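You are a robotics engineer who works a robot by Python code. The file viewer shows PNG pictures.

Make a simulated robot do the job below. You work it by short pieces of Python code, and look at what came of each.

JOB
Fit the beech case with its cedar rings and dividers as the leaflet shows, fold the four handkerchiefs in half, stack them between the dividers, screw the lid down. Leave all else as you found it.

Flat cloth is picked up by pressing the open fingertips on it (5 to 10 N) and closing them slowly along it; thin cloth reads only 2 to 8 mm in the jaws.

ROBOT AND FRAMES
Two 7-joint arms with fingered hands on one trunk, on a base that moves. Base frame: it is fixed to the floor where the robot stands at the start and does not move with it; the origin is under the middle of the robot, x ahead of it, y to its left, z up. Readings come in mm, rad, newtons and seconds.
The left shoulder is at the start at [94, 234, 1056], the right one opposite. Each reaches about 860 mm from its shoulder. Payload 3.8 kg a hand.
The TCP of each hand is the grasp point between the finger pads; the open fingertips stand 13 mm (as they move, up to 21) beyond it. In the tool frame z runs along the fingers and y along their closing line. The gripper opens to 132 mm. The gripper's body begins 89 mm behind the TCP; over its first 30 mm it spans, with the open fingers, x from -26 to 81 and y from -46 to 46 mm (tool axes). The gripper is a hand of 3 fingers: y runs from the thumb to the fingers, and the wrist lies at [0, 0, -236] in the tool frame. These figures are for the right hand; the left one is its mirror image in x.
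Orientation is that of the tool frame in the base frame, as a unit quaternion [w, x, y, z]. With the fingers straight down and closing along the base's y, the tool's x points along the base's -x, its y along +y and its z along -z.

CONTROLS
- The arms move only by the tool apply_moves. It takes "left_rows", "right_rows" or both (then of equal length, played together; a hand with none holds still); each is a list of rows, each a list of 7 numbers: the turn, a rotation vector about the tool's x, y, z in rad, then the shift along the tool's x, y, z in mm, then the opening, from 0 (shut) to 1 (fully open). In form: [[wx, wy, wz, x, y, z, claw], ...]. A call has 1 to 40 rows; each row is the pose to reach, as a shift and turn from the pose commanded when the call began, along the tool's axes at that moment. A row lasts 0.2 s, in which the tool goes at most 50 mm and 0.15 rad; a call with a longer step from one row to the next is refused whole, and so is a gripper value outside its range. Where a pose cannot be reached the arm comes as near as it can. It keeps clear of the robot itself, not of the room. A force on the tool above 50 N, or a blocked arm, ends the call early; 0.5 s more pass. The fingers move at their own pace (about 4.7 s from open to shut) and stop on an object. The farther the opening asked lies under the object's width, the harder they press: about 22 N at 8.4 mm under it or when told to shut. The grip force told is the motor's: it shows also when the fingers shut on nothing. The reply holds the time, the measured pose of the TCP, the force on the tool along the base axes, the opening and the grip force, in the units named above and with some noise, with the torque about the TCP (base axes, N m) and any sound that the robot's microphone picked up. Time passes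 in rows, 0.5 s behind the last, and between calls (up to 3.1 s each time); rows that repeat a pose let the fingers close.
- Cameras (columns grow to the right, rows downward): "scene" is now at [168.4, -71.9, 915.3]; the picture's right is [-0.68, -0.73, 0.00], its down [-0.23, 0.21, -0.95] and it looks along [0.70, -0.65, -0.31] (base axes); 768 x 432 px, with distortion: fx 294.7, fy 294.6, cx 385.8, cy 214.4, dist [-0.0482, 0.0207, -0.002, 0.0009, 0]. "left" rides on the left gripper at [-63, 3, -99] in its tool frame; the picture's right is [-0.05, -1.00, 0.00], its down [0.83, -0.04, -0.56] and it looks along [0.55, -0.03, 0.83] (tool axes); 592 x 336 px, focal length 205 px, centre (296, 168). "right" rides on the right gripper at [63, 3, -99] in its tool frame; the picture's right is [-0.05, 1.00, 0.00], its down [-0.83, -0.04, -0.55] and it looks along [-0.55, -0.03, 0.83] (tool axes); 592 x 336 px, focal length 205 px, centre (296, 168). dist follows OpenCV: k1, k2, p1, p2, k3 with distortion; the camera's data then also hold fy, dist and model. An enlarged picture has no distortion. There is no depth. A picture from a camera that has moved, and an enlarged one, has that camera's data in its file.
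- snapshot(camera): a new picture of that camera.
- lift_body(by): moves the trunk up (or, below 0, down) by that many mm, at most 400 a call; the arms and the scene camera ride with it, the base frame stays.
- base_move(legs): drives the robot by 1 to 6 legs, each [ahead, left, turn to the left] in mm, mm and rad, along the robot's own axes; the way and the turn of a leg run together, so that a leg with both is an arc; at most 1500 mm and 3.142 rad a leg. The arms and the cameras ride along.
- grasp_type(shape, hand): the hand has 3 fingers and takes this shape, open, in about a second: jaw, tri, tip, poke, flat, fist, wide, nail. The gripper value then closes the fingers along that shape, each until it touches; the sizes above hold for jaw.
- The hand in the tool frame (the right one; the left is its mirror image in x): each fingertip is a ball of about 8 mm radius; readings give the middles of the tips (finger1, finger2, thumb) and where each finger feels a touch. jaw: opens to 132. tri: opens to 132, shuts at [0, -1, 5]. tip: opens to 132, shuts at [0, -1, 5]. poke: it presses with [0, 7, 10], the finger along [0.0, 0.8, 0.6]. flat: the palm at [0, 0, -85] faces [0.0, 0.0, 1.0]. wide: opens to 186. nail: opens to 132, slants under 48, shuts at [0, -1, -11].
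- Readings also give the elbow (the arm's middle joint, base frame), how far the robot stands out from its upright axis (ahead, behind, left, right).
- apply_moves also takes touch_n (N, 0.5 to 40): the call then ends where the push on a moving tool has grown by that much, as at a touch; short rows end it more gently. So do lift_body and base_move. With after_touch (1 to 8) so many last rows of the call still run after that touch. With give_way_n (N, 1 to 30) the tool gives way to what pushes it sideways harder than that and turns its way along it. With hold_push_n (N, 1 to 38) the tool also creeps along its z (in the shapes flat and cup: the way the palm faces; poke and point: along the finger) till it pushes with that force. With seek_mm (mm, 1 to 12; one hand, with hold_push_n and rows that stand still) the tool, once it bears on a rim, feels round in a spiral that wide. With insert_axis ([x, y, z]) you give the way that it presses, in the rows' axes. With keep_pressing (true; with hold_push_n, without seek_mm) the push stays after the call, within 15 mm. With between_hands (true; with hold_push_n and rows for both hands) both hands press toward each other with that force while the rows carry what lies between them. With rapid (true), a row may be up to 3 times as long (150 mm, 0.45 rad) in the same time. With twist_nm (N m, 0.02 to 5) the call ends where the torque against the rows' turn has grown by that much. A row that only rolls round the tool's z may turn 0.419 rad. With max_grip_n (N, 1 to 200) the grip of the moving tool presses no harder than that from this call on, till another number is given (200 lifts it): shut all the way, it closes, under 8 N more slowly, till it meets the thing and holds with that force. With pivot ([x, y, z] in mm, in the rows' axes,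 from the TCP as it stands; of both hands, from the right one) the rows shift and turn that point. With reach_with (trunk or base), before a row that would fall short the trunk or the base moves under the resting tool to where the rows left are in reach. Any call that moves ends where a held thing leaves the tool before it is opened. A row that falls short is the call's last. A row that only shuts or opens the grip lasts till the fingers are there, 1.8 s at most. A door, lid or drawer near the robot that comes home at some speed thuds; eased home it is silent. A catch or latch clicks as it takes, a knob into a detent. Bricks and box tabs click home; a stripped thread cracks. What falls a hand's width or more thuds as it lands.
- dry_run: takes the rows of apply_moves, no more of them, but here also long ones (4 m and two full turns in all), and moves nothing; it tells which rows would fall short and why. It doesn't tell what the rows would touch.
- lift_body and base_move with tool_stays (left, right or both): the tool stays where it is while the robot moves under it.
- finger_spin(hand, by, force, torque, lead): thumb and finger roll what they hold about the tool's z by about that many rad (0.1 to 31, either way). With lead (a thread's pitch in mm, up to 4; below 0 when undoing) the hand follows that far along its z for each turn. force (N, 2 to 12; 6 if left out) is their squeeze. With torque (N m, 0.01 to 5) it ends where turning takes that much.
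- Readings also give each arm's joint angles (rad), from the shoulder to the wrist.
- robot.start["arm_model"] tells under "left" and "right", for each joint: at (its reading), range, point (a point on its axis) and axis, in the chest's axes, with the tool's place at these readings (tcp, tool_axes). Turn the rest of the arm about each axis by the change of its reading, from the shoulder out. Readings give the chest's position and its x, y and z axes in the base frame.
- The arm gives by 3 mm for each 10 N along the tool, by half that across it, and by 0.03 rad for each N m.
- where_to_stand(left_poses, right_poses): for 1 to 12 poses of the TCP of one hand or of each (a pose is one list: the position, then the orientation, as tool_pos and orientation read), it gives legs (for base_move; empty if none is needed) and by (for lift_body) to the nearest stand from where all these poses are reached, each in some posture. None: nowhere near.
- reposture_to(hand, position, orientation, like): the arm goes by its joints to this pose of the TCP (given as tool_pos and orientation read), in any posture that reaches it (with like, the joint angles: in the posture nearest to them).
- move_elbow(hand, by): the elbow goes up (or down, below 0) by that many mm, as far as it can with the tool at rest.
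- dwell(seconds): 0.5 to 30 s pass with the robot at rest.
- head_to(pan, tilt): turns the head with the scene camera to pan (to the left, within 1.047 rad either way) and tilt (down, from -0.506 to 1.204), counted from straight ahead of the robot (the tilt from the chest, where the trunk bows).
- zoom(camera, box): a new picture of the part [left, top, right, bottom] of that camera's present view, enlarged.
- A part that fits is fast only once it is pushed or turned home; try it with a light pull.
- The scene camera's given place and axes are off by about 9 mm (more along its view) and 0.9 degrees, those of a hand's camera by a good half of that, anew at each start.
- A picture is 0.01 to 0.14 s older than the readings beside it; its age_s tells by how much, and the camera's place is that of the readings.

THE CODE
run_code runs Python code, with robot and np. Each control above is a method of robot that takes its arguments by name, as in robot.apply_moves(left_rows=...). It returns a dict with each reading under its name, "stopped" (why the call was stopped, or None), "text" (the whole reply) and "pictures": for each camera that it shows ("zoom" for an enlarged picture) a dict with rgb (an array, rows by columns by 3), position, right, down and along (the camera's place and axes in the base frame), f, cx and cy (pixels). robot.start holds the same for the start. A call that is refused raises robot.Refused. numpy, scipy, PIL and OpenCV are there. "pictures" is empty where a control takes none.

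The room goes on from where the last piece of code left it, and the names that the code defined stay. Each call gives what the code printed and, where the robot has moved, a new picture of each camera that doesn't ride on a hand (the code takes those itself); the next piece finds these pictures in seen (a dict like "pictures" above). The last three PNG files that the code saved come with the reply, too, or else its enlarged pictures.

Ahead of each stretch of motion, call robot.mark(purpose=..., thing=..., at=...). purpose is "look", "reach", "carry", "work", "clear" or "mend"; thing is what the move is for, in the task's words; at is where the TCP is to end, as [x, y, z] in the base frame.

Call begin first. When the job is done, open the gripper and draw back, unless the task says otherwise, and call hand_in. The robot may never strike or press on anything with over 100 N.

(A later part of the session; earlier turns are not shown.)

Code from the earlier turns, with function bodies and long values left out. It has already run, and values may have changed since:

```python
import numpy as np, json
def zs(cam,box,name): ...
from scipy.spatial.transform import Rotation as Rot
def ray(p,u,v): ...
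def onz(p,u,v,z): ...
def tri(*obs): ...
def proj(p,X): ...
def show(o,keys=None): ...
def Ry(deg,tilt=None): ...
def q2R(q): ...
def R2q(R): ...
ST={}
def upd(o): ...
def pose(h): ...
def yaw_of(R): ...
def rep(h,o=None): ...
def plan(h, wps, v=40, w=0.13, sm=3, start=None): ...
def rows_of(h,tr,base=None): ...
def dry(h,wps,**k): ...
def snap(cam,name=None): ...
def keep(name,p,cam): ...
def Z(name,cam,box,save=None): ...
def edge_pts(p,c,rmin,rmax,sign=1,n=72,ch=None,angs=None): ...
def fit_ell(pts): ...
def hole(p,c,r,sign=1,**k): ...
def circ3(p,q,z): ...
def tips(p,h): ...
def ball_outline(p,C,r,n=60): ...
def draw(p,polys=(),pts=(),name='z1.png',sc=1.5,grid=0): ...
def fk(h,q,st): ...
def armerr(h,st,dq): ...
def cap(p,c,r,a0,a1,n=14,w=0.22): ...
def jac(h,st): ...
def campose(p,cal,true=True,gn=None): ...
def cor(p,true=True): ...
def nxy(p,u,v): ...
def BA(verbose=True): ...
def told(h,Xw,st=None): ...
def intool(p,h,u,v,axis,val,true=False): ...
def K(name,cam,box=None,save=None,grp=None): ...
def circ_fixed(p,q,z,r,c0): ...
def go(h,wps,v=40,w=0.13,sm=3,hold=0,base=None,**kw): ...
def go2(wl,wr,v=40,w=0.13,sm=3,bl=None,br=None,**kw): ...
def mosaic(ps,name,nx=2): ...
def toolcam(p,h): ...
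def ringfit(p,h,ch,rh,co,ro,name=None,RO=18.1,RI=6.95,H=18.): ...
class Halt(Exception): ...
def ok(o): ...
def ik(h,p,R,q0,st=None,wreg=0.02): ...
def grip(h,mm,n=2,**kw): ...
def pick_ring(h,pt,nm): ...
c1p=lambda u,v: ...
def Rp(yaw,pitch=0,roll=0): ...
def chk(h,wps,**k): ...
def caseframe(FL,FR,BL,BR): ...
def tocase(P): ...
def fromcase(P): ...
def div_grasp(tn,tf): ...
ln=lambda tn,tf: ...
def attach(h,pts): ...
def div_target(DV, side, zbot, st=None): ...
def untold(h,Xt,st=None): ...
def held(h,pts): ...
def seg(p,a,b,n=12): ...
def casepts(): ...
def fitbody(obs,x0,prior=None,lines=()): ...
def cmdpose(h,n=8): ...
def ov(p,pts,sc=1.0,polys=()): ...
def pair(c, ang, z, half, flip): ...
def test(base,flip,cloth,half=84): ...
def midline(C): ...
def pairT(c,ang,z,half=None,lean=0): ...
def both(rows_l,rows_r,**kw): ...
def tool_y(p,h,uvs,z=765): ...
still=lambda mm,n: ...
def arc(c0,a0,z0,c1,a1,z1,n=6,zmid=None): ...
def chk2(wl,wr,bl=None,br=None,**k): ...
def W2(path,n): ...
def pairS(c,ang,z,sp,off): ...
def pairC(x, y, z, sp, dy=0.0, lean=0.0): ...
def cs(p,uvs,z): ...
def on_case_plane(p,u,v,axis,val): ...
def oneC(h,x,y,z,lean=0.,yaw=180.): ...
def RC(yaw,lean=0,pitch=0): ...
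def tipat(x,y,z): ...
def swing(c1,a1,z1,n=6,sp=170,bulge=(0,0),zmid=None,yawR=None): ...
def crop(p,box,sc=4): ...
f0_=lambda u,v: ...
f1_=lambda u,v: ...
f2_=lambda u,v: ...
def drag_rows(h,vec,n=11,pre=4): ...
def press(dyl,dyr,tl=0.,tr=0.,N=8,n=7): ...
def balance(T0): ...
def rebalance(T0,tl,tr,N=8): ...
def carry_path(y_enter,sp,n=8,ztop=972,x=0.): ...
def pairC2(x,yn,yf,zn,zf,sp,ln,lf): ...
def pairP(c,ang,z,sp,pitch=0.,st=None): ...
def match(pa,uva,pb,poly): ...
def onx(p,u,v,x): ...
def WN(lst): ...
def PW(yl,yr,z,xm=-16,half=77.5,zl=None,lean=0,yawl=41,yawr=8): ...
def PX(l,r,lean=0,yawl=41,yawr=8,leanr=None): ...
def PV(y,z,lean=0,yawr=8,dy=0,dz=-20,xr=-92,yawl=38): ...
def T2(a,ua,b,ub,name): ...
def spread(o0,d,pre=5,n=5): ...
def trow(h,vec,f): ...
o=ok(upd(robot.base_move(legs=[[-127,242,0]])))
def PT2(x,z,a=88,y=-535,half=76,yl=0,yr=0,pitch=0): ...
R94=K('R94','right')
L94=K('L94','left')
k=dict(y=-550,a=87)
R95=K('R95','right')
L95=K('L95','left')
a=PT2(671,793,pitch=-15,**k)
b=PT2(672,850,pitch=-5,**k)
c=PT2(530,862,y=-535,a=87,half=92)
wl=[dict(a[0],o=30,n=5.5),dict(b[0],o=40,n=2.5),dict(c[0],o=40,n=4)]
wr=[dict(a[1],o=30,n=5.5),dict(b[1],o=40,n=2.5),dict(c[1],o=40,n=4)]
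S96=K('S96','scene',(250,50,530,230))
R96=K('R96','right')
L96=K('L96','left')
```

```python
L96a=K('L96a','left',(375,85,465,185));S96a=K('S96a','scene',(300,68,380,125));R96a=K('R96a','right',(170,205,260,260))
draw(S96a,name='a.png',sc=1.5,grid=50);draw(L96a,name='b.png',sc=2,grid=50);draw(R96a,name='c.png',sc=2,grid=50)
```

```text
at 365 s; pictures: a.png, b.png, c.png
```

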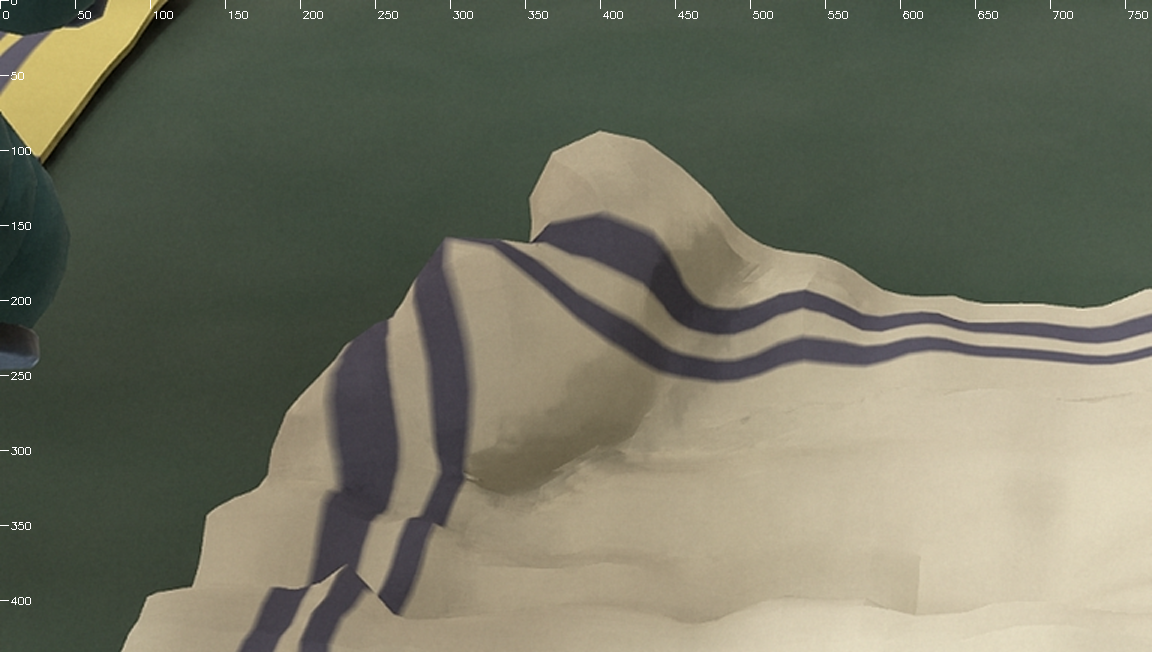

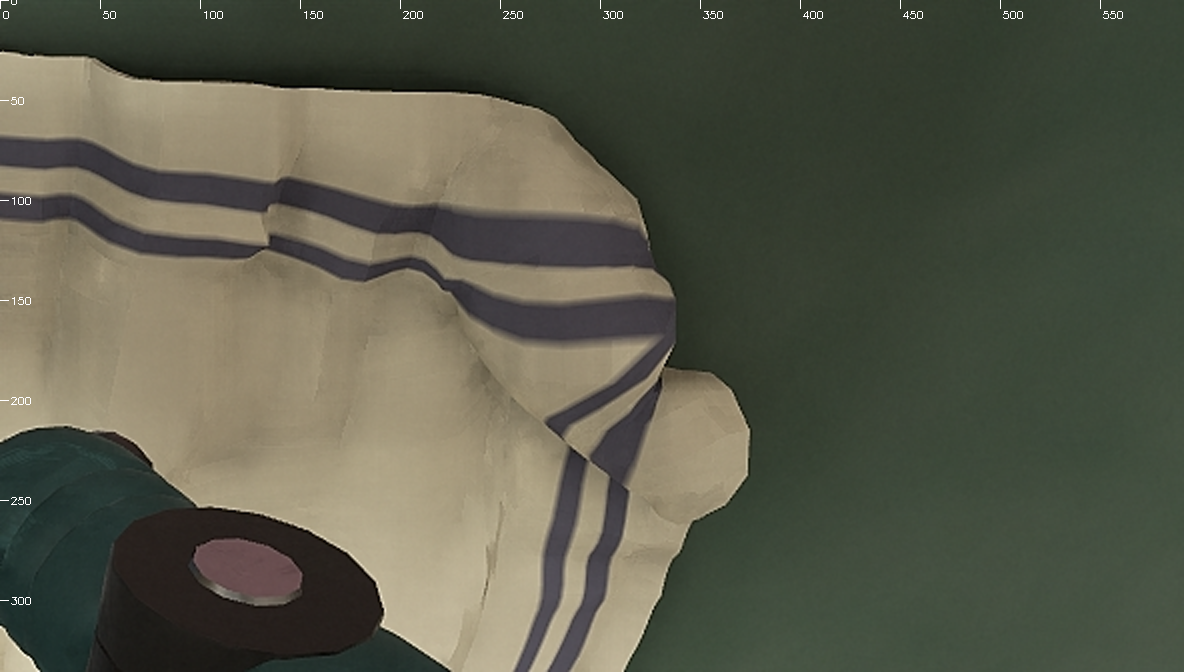

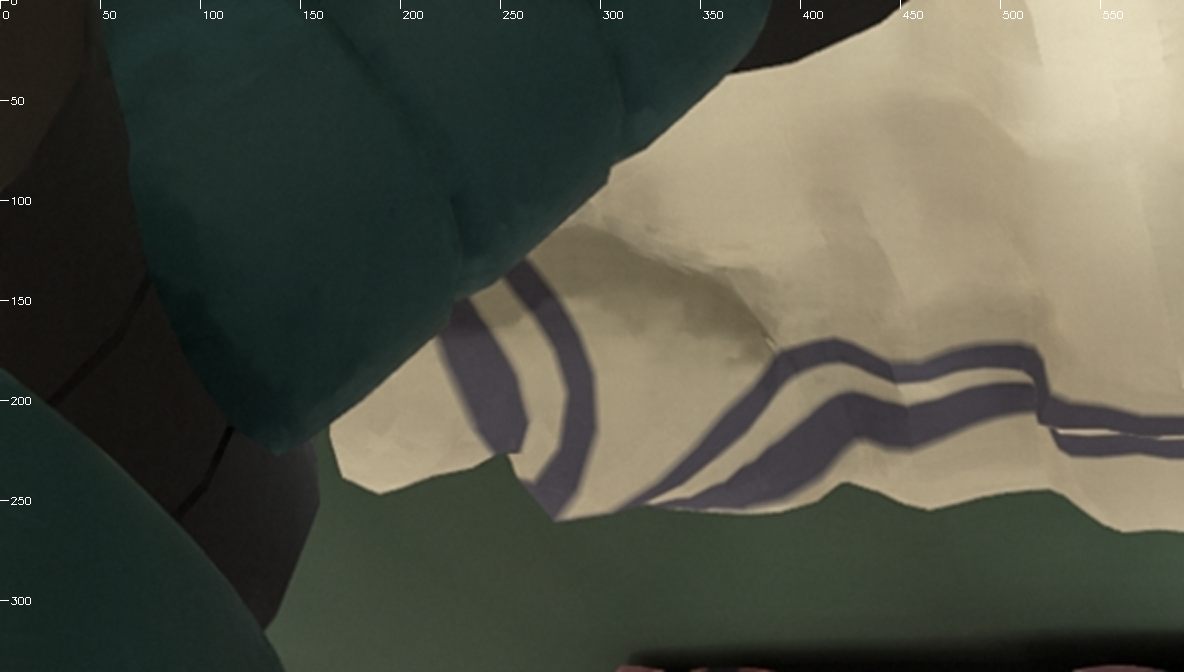

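```python
def T3(a,ua,b,ub,name=''):
    X_,e=tri((cor(a),*ua),(cor(b),*ub));print(name,X_,e);return X_
wC=T3(L96,(223,89),R96,(347,246),'C');wD=T3(L96,(247,244),R96,(367,73),'D');wA=T3(S96,(559,109),R96,(123,98),'A')
wX=T3(S96a,(299,160),L96a,(335,168),'crest');T3(S96a,(400,88),L96a,(374,225),'hem bump');T3(S96a,(305,318),L96a,(223,143),'base left');T3(S96a,(480,245),L96a,(287,226),'base hem')
pl=told('left',[wX[0]+2,wX[1]+2,832])
robot.mark(purpose='mend',thing='white handkerchief: smooth its curled corner',at=[float(x) for x in pl])
w=[dict(p=pl,R=Ry(135),o=40,w=0.14)];chk('left',w);ok(go('left',w,sm=2))
L97=K('L97','left',(200,40,400,220));draw(L97,name='b.png',sc=2,grid=50)
```

```text
C [ 476.  -423.2  769.2] [0.5, 0.5]
D [ 463.4 -651.4  761. ] [0.4, 0.4]
A [ 688.  -651.9  766.8] [3.6, 3.6]
crest [ 659.  -459.1  789.8] [0.7, 0.7]
hem bump [ 673.5 -475.3  795. ] [2.4, 2.4]
base left [ 637.6 -460.1  770.9] [0.8, 0.8]
base hem [ 666.1 -488.8  770. ] [1.4, 1.4]
left t 367.2 p [ 661.8 -454.   830.9] yaw 134.7 z [-0.007, -0.001, -1.0] open 39.9 grip 0.0 F [0.4, -0.4, -0.4] T [0.03, 0.07, 0.01] stop None
at 367 s; pictures: scene, b.png
```

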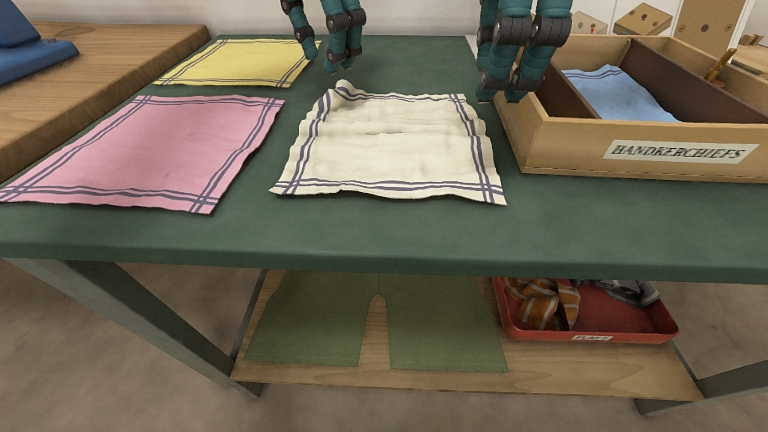

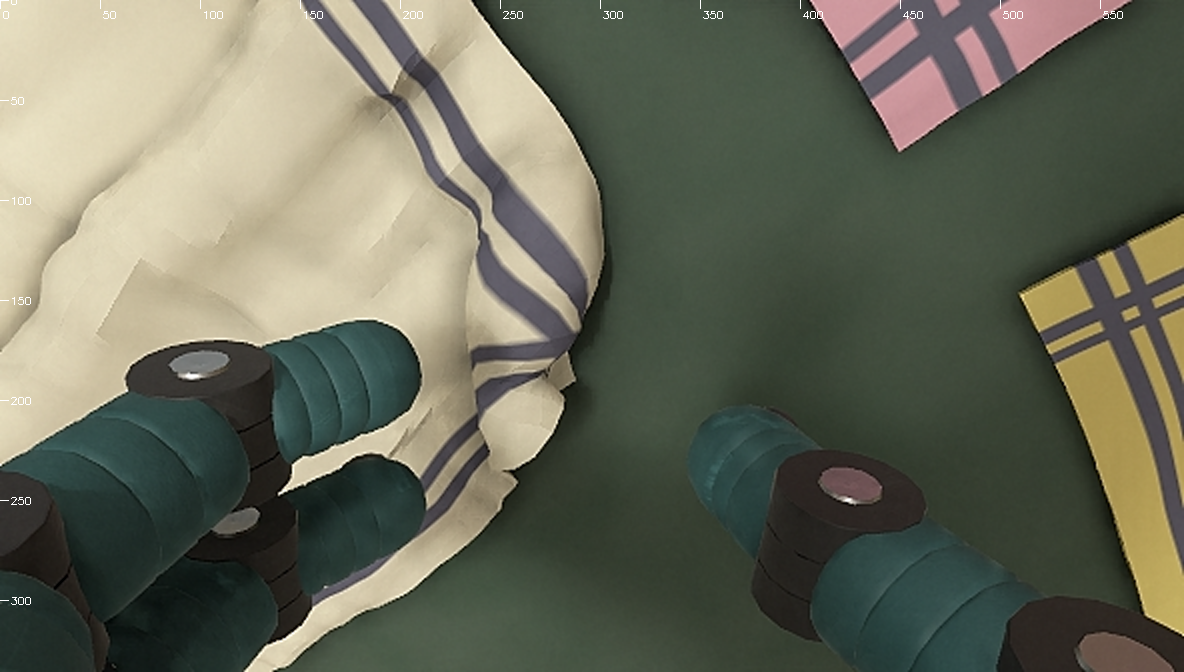

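```python
e_=(wC-wD)*[1,1,0];e_/=np.linalg.norm(e_);n_=np.array([e_[1],-e_[0],0]);ah=np.degrees(np.arctan2(e_[1],e_[0]));print(ah)
pr=wD+41*n_+25*e_;pr[2]=779;pr=told('right',pr)
u=np.array([.707,.707,0]);cr=np.array([wX[0]+3,wX[1]-3,0])
def SB(s,zc): return told('left',cr+u*(s+8)+[0,0,zc+4.5])
robot.mark(purpose='mend',thing='white handkerchief: smooth its curled corner',at=[float(x) for x in SB(25,770)])
Rr=Ry(ah)@Rot.from_rotvec([-0.018,0,0]).as_matrix()
wl=[dict(p=SB(16,815),o=0,n=7),dict(p=SB(14,798),n=2)];wr=[dict(p=pr+[0,0,25],R=Rr,o=46,n=4),dict(p=pr,n=4)]
chk2(wl,wr,sm=1);ok(go2(wl,wr,sm=1))
o=upd(robot.apply_moves(right_rows=still(46,4),hold_push_n=6,keep_pressing=True));rep('right',o)
ok(go('left',[dict(p=SB(-4,792),n=2),dict(p=SB(-19,783),n=2),dict(p=SB(-27,773),n=2)],sm=1))
L98=K('L98','left',(200,40,400,220));S98=K('S98','scene',(280,60,400,140));draw(L98,name='b.png',sc=2,grid=50);draw(S98,name='a.png',sc=1.5,grid=50)
```

```text
86.85587648660278
left t 369.7 p [ 679.6 -442.2  802.6] yaw 135.1 z [-0.004, -0.0, -1.0] open 0.0 grip 2.8 F [0.4, -0.2, -0.2] T [0.0, 0.08, 0.02] stop None
right t 369.7 p [ 503.7 -629.8  776.9] yaw 86.8 z [-0.023, -0.005, -1.0] open 46.5 grip 0.1 F [0.1, -0.3, -0.4] T [0.05, 0.0, -0.01] stop None
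right t 371.0 p [ 503.8 -629.3  770.9] yaw 86.8 z [-0.021, -0.004, -1.0] open 47.2 grip 0.0 F [-0.7, -2.0, 7.4] T [-0.01, -0.06, -0.02] stop None
    {'left_mean force': [0.31, -0.3, -0.11], 'right_mean force': [-0.28, -0.97, 3.04], 'right_still pressing with': 6}
left t 372.9 p [ 649.7 -470.5  778.3] yaw 135.1 z [-0.002, 0.001, -1.0] open 0.0 grip 21.9 F [0.3, -0.1, 0.4] T [-0.01, 0.08, 0.01] stop None
    {'right_still pressing with': 6}
at 373 s; pictures: scene, b.png, a.png
```

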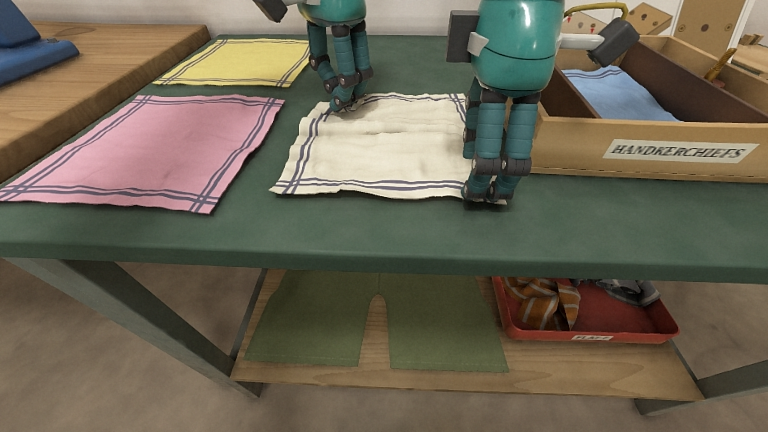

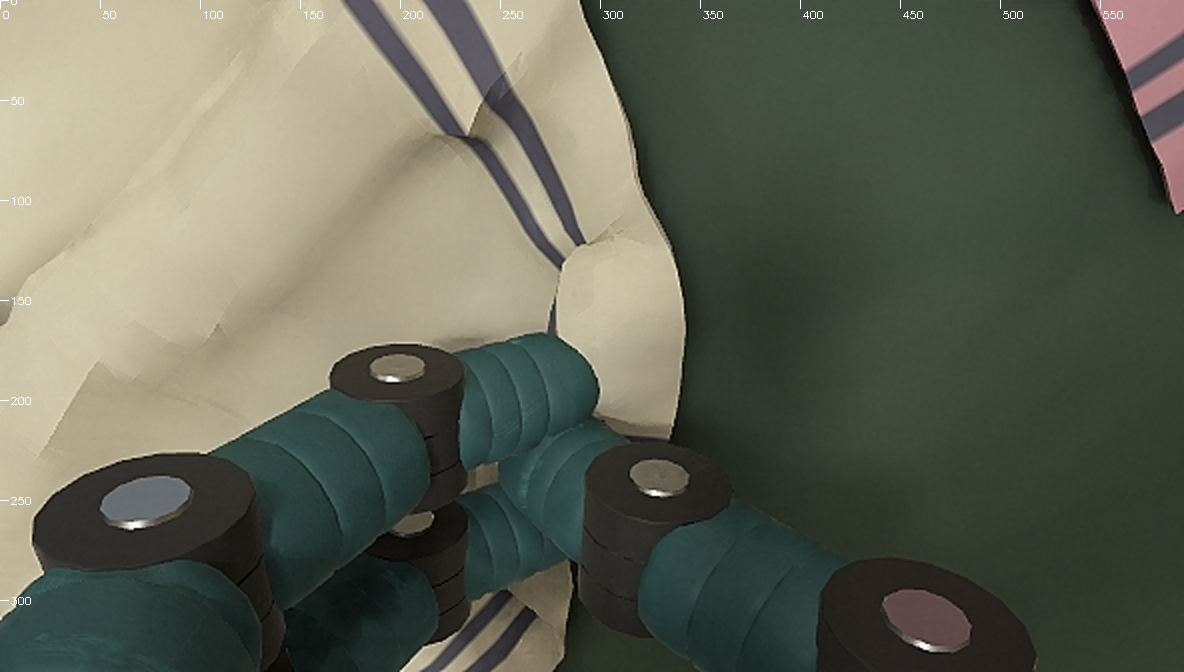

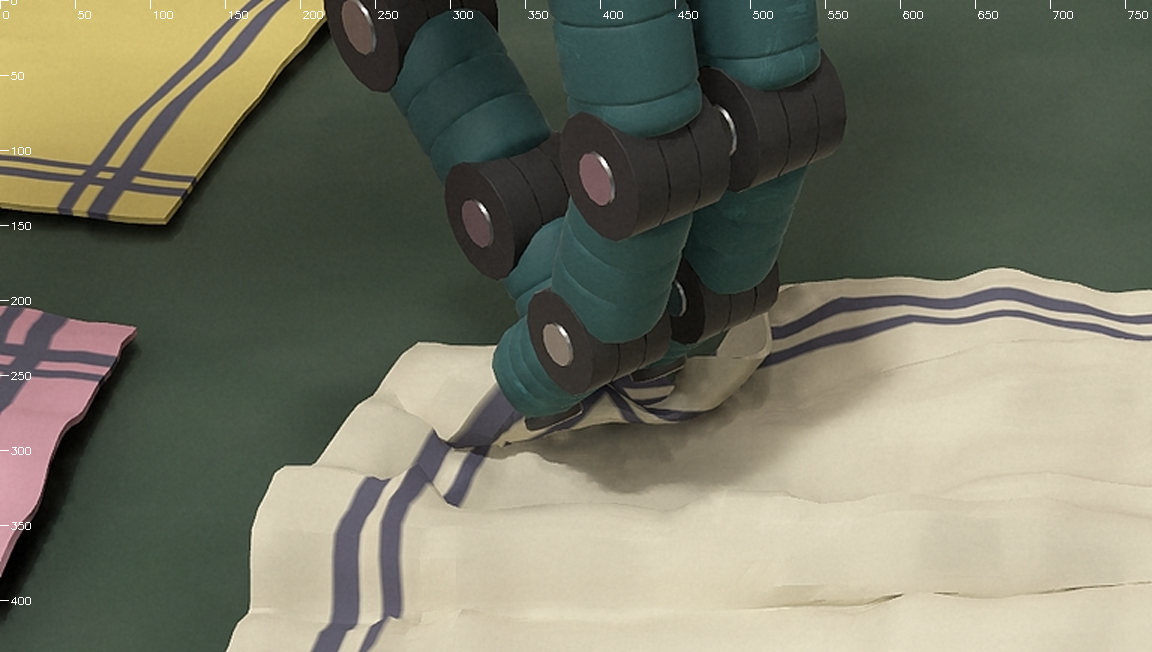

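```python
Rl=pose('left')[1];fs=[0,.06,.18,.32,.46,.6,.74,.87,.96,1]
o=upd(robot.apply_moves(left_rows=[[0,0,0,*map(float,Rl.T@(u*60*f)),0] for f in fs],hold_push_n=2));rep('left',o);rep('right')
L99=K('L99','left',(160,40,400,240));S99=K('S99','scene',(270,50,410,150));draw(L99,name='b.png',sc=2,grid=50);draw(S99,name='a.png',sc=1.5,grid=50)
```

```text
left t 375.3 p [ 691.9 -429.2  771.1] yaw 135.1 z [-0.007, -0.001, -1.0] open 0.0 grip 3.8 F [-0.6, -1.4, 2.3] T [0.02, 0.1, 0.03] stop None
    {'left_touch': [[-10.5, 2.2, 10.3], None, None], 'right_still pressing with': 6}
right t 375.3 p [ 504.  -629.3  771.2] yaw 86.8 z [-0.017, -0.002, -1.0] open 45.5 grip 0.0 F [0.3, -1.6, 6.2] T [0.01, -0.17, -0.04] stop None
at 375 s; pictures: scene, b.png, a.png
```

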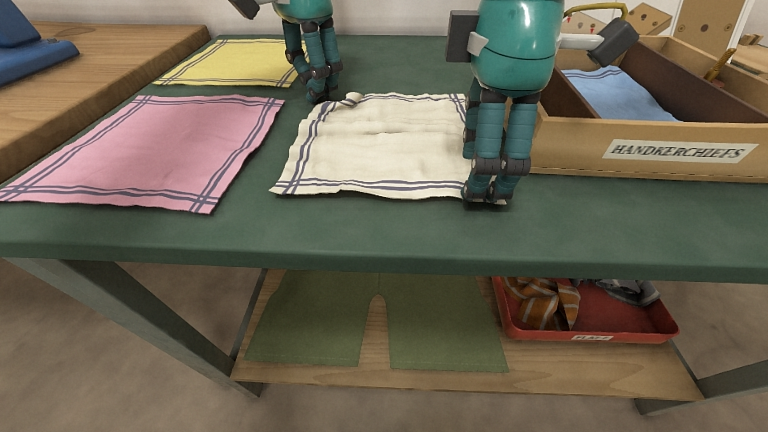

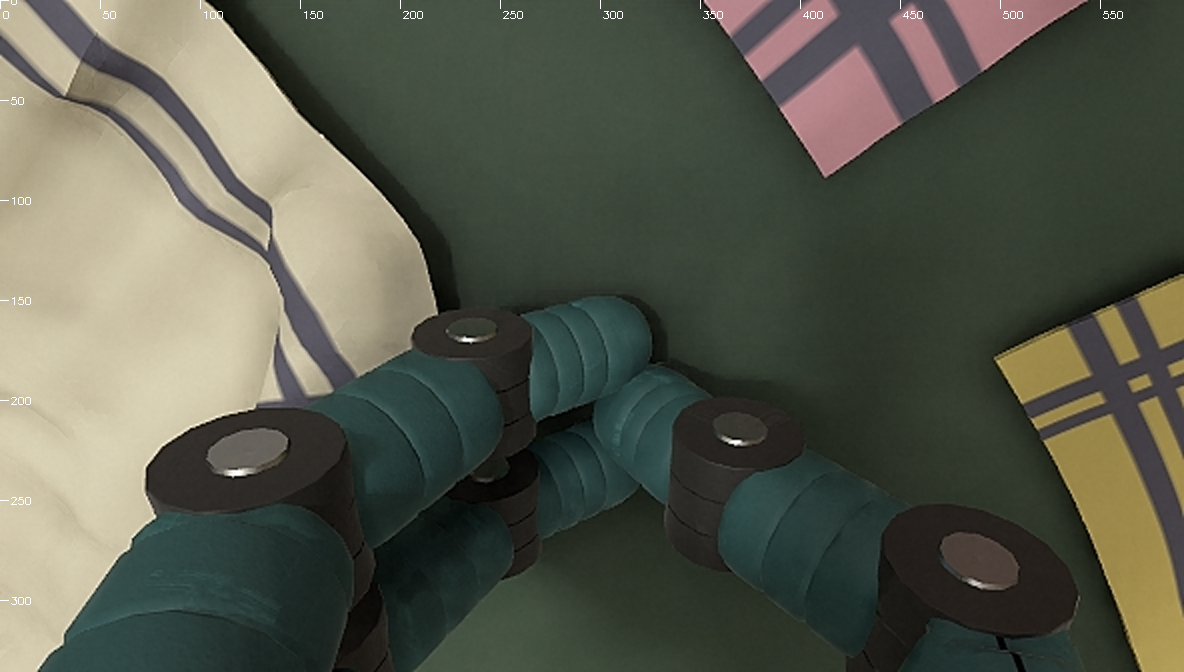

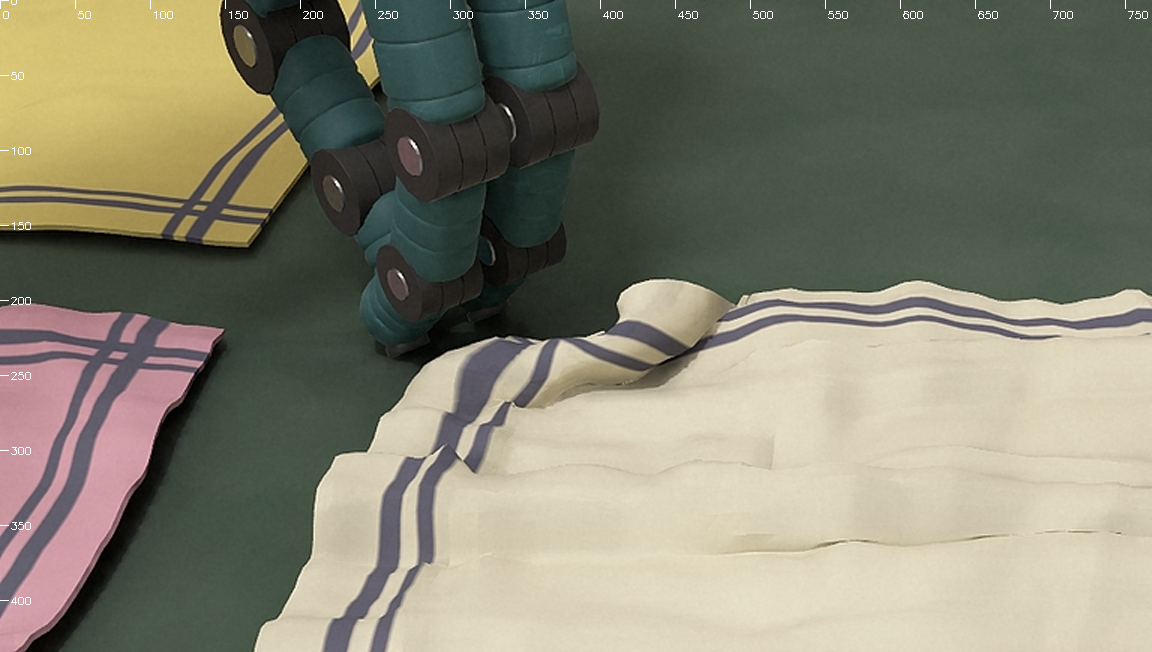

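```python
p0=pose('left')[0];pl=told('left',[668,-452,812])
robot.mark(purpose='mend',thing='white handkerchief: free its tucked corner',at=[float(x) for x in pl])
ok(go('left',[dict(p=p0+[0,0,28],n=2,o=20),dict(p=pl,n=4,o=44)],sm=1))
L100=K('L100','left',(210,60,390,220));S100=K('S100','scene',(290,70,390,135));draw(L100,name='b.png',sc=2,grid=50);draw(S100,name='a.png',sc=1.5,grid=50)
```

```text
left t 377.1 p [ 669.1 -447.1  810.5] yaw 135.1 z [-0.004, -0.0, -1.0] open 43.8 grip 0.1 F [0.3, -0.2, -0.3] T [0.0, 0.07, 0.0] stop None
    {'right_still pressing with': 6}
at 377 s; pictures: scene, b.png, a.png
```

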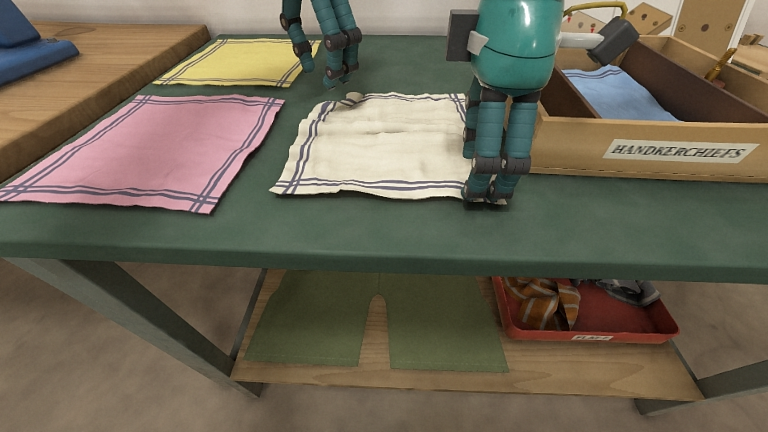

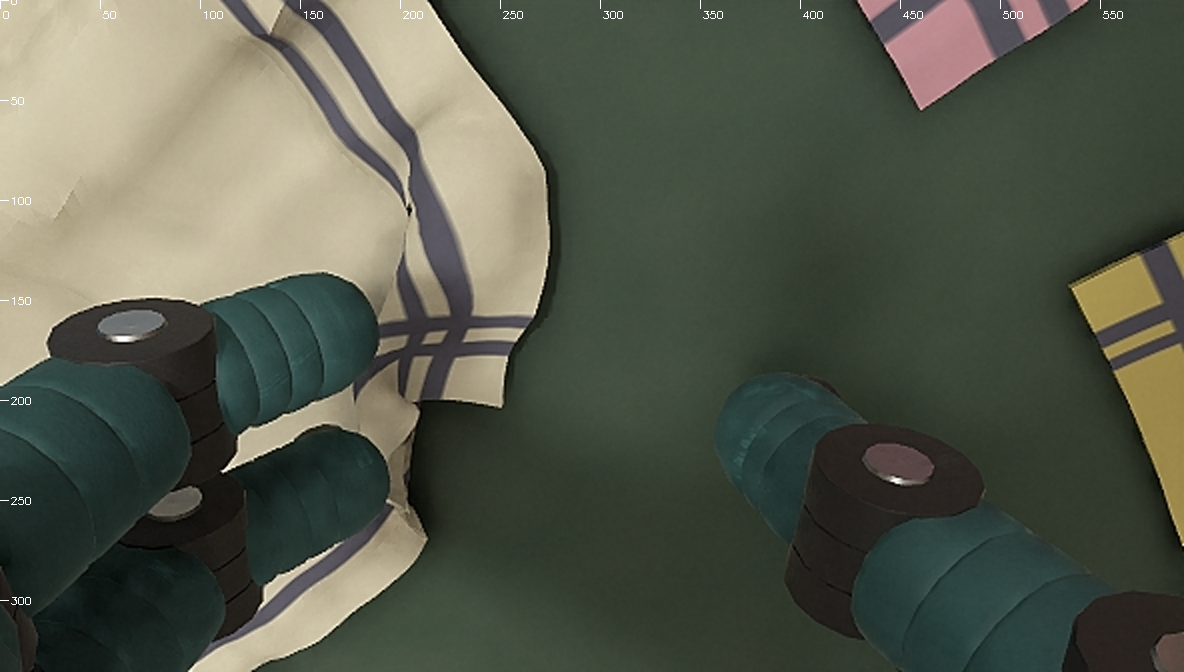

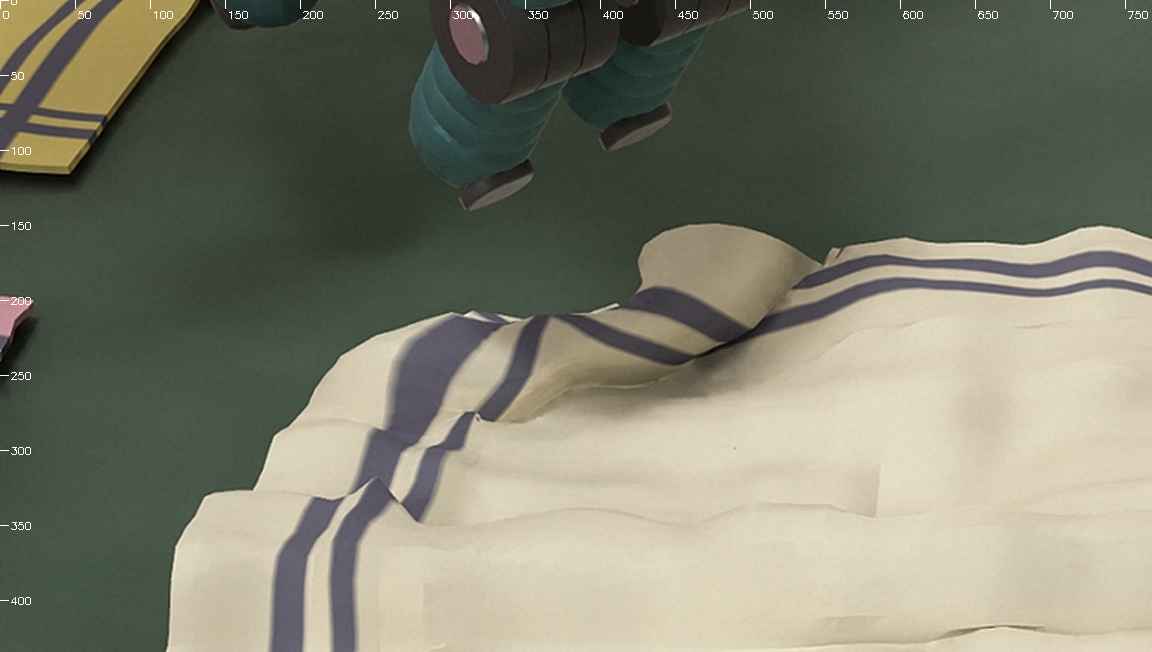

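```python
l_=cor(L100)
for nm,uv,z in [('tip',(251,203),762),('outer crossing',(226,174),766),('inner crossing',(208,161),770),('left edge bulge',(273,85),762),('hem loop',(205,215),780),('hem base',(213,268),765)]: print(nm,onz(l_,*uv,z))
print('flat B',wD+226*e_+224*n_)
```

```text
tip [ 677.8 -474.9  762. ]
outer crossing [ 661.8 -471.2  766. ]
inner crossing [ 653.2 -470.3  770. ]
left edge bulge [ 651.  -437.9  762. ]
hem loop [ 664.  -481.5  780. ]
hem base [ 688.4 -507.5  765. ]
flat B [ 699.5 -438.1  761. ]
at 377 s; pictures: none, as the robot has not moved
```

```python
Rl=Ry(160)@Rot.from_rotvec([0.06,0.05,0]).as_matrix()
print([np.round((Rl@np.array(x))[2],1) for x in([-12,8,5],[12,8,5],[0,-9,4])])
f=Rl@np.array([-12,8,0]);pl=told('left',[667.5-f[0],-469.5-f[1],780])
ok(go('left',[dict(p=pl+[4,2,24],R=Rl,o=0,n=7),dict(p=pl,n=2.5)],sm=1))
print(ST['left_fingertips'])
d=np.array([25,27,0.]);fs=[0,0,0,0,.08,.24,.42,.6,.78,.93,1]
o=upd(robot.apply_moves(left_rows=[[0,0,-0.4*f_,*map(float,Rl.T@(d*f_)),0] for f_ in fs],hold_push_n=3,pivot=[-12,8,0]));rep('left',o)
L101=K('L101','left',(160,40,400,240));S101=K('S101','scene',(270,50,410,150));draw(L101,name='b.png',sc=2,grid=50);draw(S101,name='a.png',sc=1.5,grid=50)
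```

```text
[np.float64(-6.1), np.float64(-4.9), np.float64(-3.4)]
left t 379.8 p [ 683.8 -461.   780.4] yaw 160.0 z [0.066, 0.039, -0.997] open 0.0 grip 3.5 F [0.3, -0.1, -0.3] T [0.0, 0.05, 0.01] stop None
    {'right_still pressing with': 6}
[[-12.1, 5.3, 5.5], [11.9, 3.1, 5.0], [0.5, -3.0, 3.0]]
left t 382.4 p [ 705.8 -429.5  771.1] yaw -177.1 z [0.063, 0.046, -0.997] open 0.0 grip 3.2 F [-2.1, -1.5, 4.0] T [-0.02, 0.13, 0.02] stop None
    {'left_touch': [[-12.1, 2.1, 10.2], None, None], 'right_still pressing with': 6}
at 382 s; pictures: scene, b.png, a.png
```

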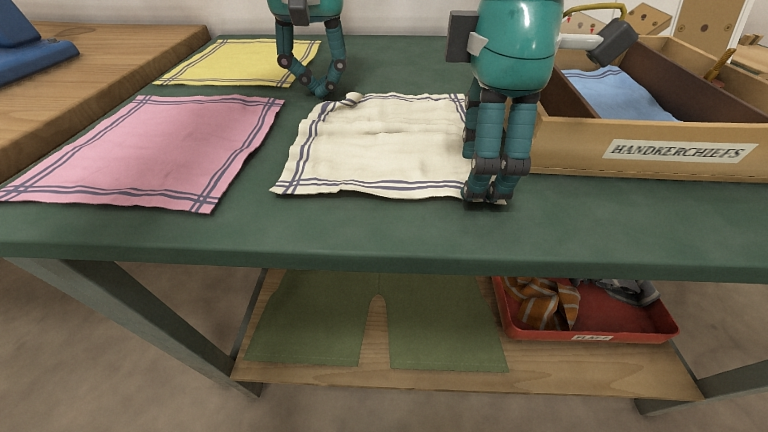

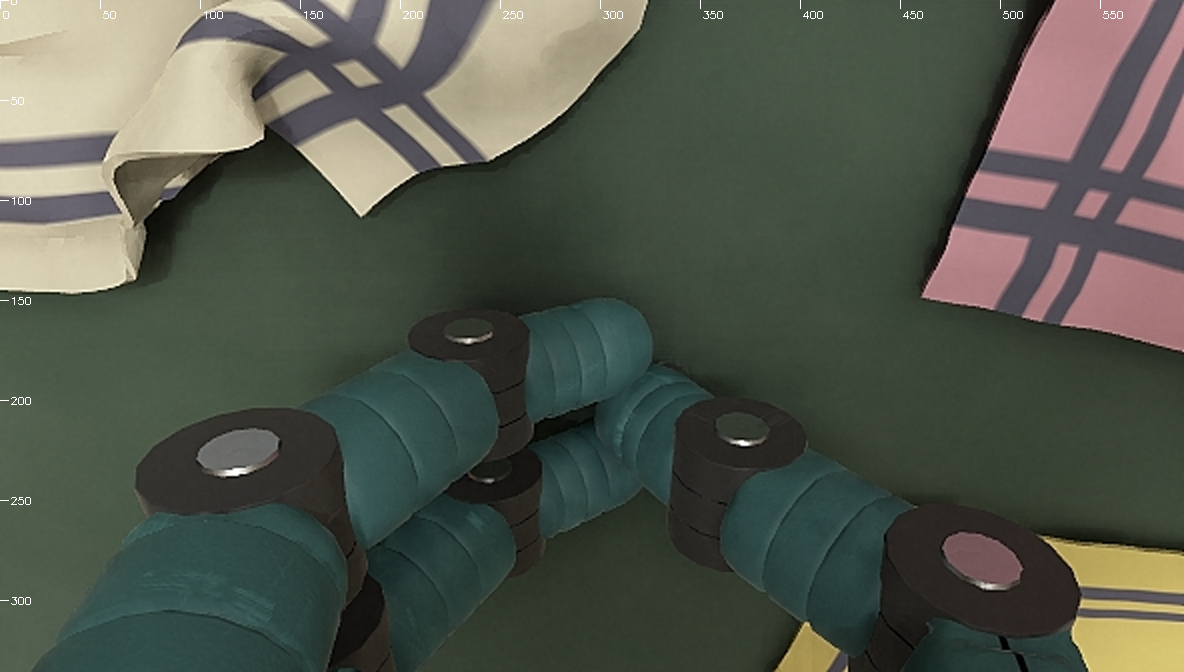

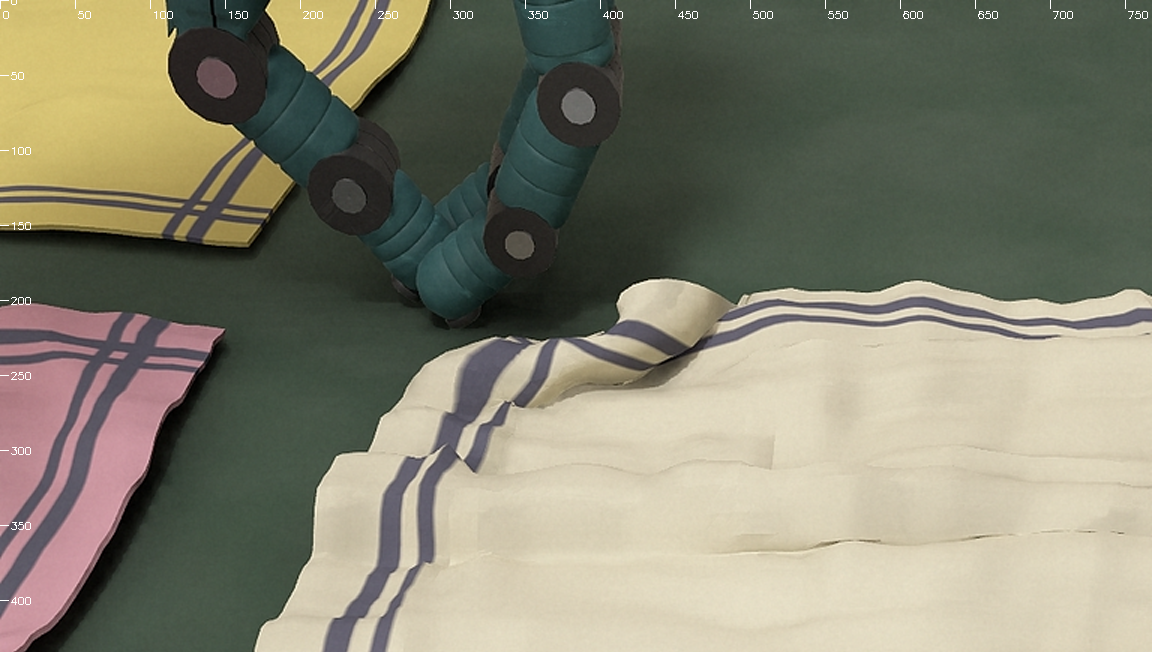

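```python
Xc=T3(L100,(226,174),L101,(182,52),'outer crossing');T3(L100,(251,203),L101,(180,108),'tip')
Rl=Ry(168)@Rot.from_rotvec([0.05,0.05,0]).as_matrix()
f=Rl@np.array([-12,22,10]);pl=told('left',[Xc[0]-f[0]-1,Xc[1]-f[1],781])
ok(go('left',[dict(p=pose('left')[0]+[0,0,26],n=2,o=16),dict(p=pl+[2,1,24],R=Rl,o=32,n=4),dict(p=pl,n=2.5)],sm=1))
print(ST['left_fingertips'])
o=upd(robot.apply_moves(left_rows=still(32,4),hold_push_n=4));rep('left',o)
L102=K('L102','left',(160,60,400,240));draw(L102,name='a.png',sc=2,grid=50)
```

```text
outer crossing [ 660.8 -470.1  768.3] [0.4, 0.4]
tip [ 678.  -475.4  760.8] [0.3, 0.3]
left t 384.8 p [ 677.9 -445.6  779.3] yaw 168.2 z [0.064, 0.036, -0.997] open 31.8 grip 0.1 F [0.5, -0.2, -0.3] T [0.01, 0.08, 0.02] stop None
    {'right_still pressing with': 6}
[[-12.1, 24.6, 4.3], [11.6, 24.1, 5.7], [0.0, -25.0, 4.1]]
left t 385.9 p [ 677.8 -446.1  773.9] yaw 168.2 z [0.064, 0.036, -0.997] open 31.8 grip 0.1 F [-0.3, -0.7, 3.0] T [-0.06, 0.1, 0.01] stop None
    {'left_mean force': [0.23, -0.25, 0.42], 'right_mean force': [-0.25, -1.7, 6.48], 'right_still pressing with': 6}
at 386 s; pictures: scene, a.png
```

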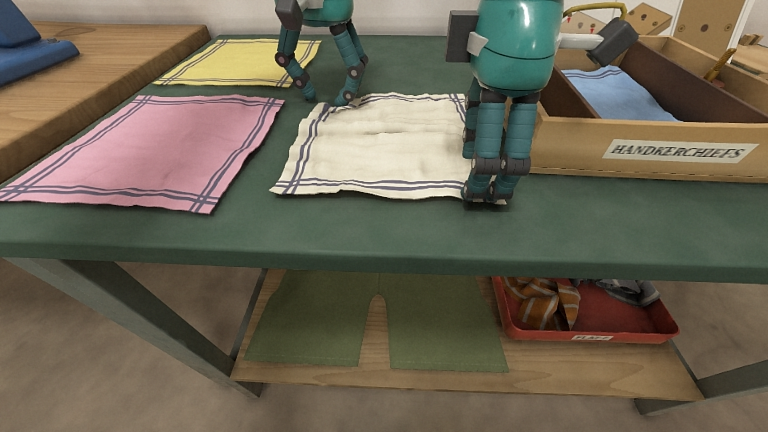

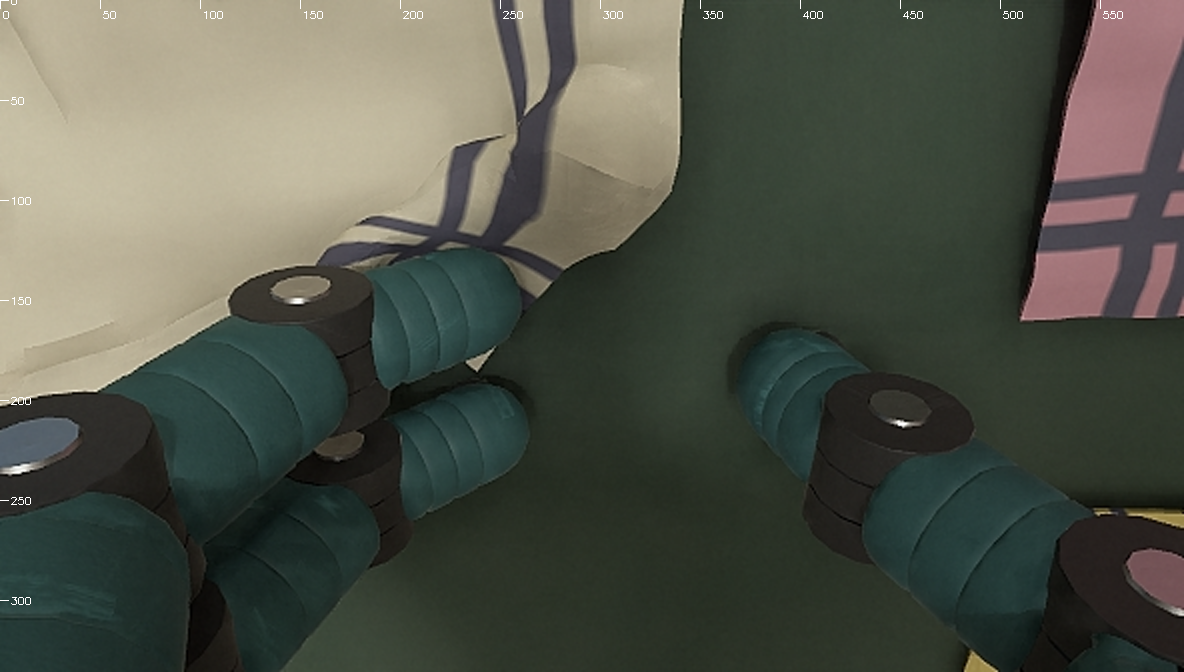

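```python
Rl=pose('left')[1];d=np.array([23,20,0.]);fs=[0,.08,.24,.42,.6,.78,.93,1]
o=upd(robot.apply_moves(left_rows=[[0,0,-0.35*f_,*map(float,Rl.T@(d*f_)),32/132] for f_ in fs],hold_push_n=4,pivot=[-12,23,0]));rep('left',o)
L103=K('L103','left',(160,40,400,240));S103=K('S103','scene',(270,50,410,150));draw(L103,name='b.png',sc=2,grid=50);draw(S103,name='a.png',sc=1.5,grid=50)
```

```text
left t 388.1 p [ 693.3 -421.6  773.5] yaw -172.0 z [0.064, 0.036, -0.997] open 31.1 grip 0.1 F [-1.2, -1.4, 2.2] T [-0.03, 0.1, -0.01] stop None
    {'right_still pressing with': 6}
at 388 s; pictures: scene, b.png, a.png
```

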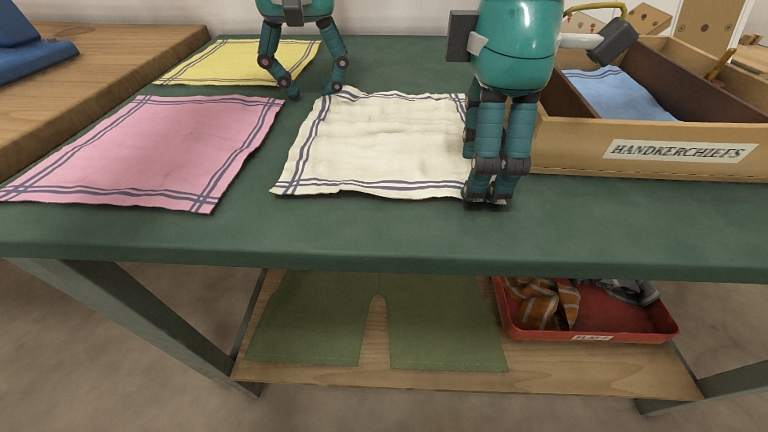

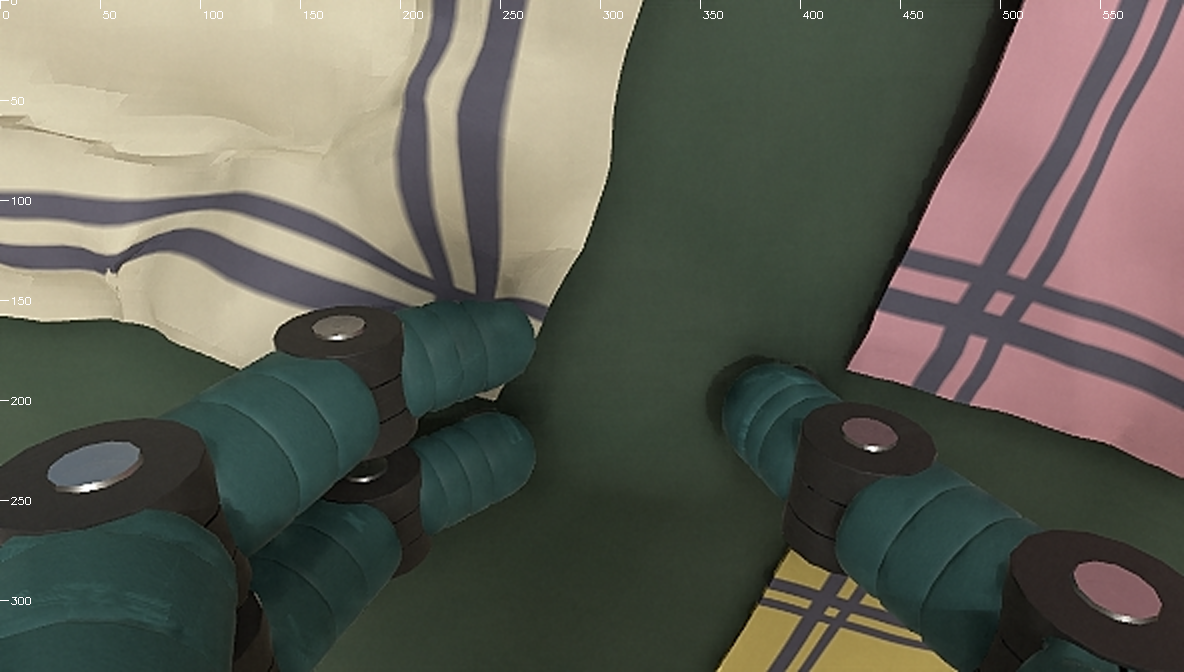

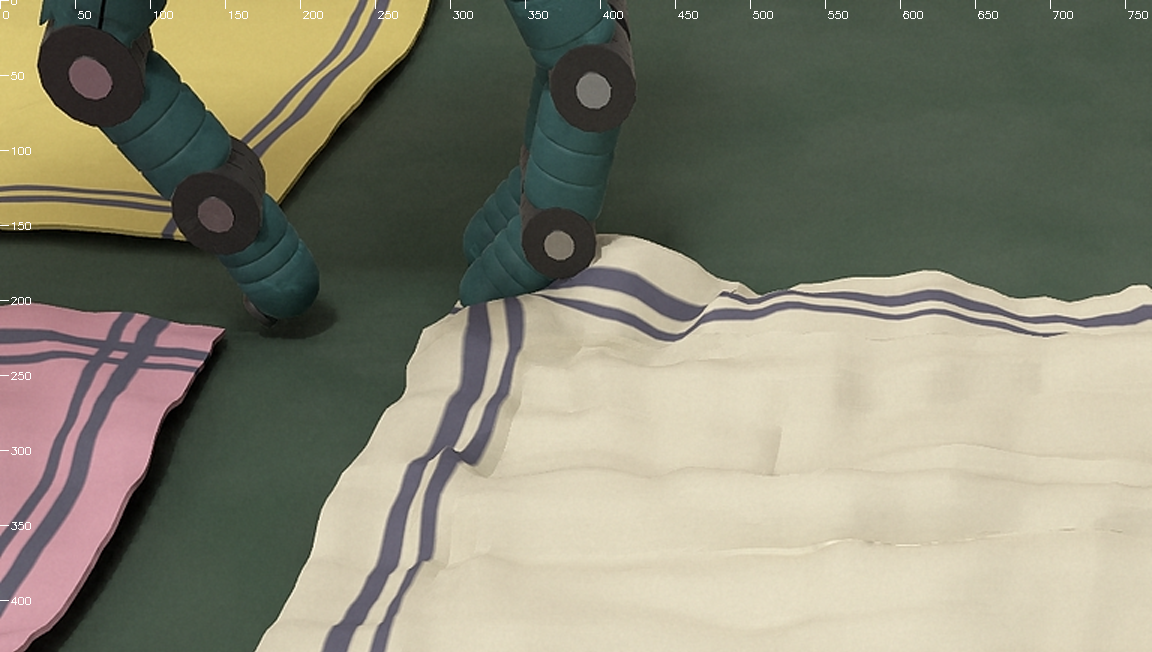

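```python
pl=np.array([474.5,-423.2,0])+41*n_-25*e_;pl[2]=779;pl=told('left',pl)
Rl=Ry(ah)@Rot.from_rotvec([-0.025,0,0]).as_matrix()
robot.mark(purpose='reach',thing='white handkerchief: its near hem',at=[float(x) for x in pl])
p0,R0_=pose('left')
w=[dict(p=p0+[0,0,35],n=2,o=46),dict(p=[600,-440,830],R=Ry(138),w=0.14),dict(p=pl+[0,0,30],R=Rl,w=0.14),dict(p=pl,n=2.5)]
chk('left',w,sm=1.5);ok(go('left',w,sm=1.5))
L104=K('L104','left');R104=K('R104','right');S104=K('S104','scene',(250,50,530,230));draw(S104,name='a.png',sc=1.5,grid=50);draw(L104,name='b.png',sc=2,grid=50);draw(R104,name='c.png',sc=2,grid=50)
```

```text
left t 392.4 p [ 515.3 -447.   778.4] yaw 87.0 z [-0.023, 0.003, -1.0] open 45.8 grip 0.0 F [0.4, -0.3, -0.4] T [0.02, 0.08, 0.01] stop None
    {'right_still pressing with': 6}
at 392 s; pictures: scene, a.png, b.png, c.png
```

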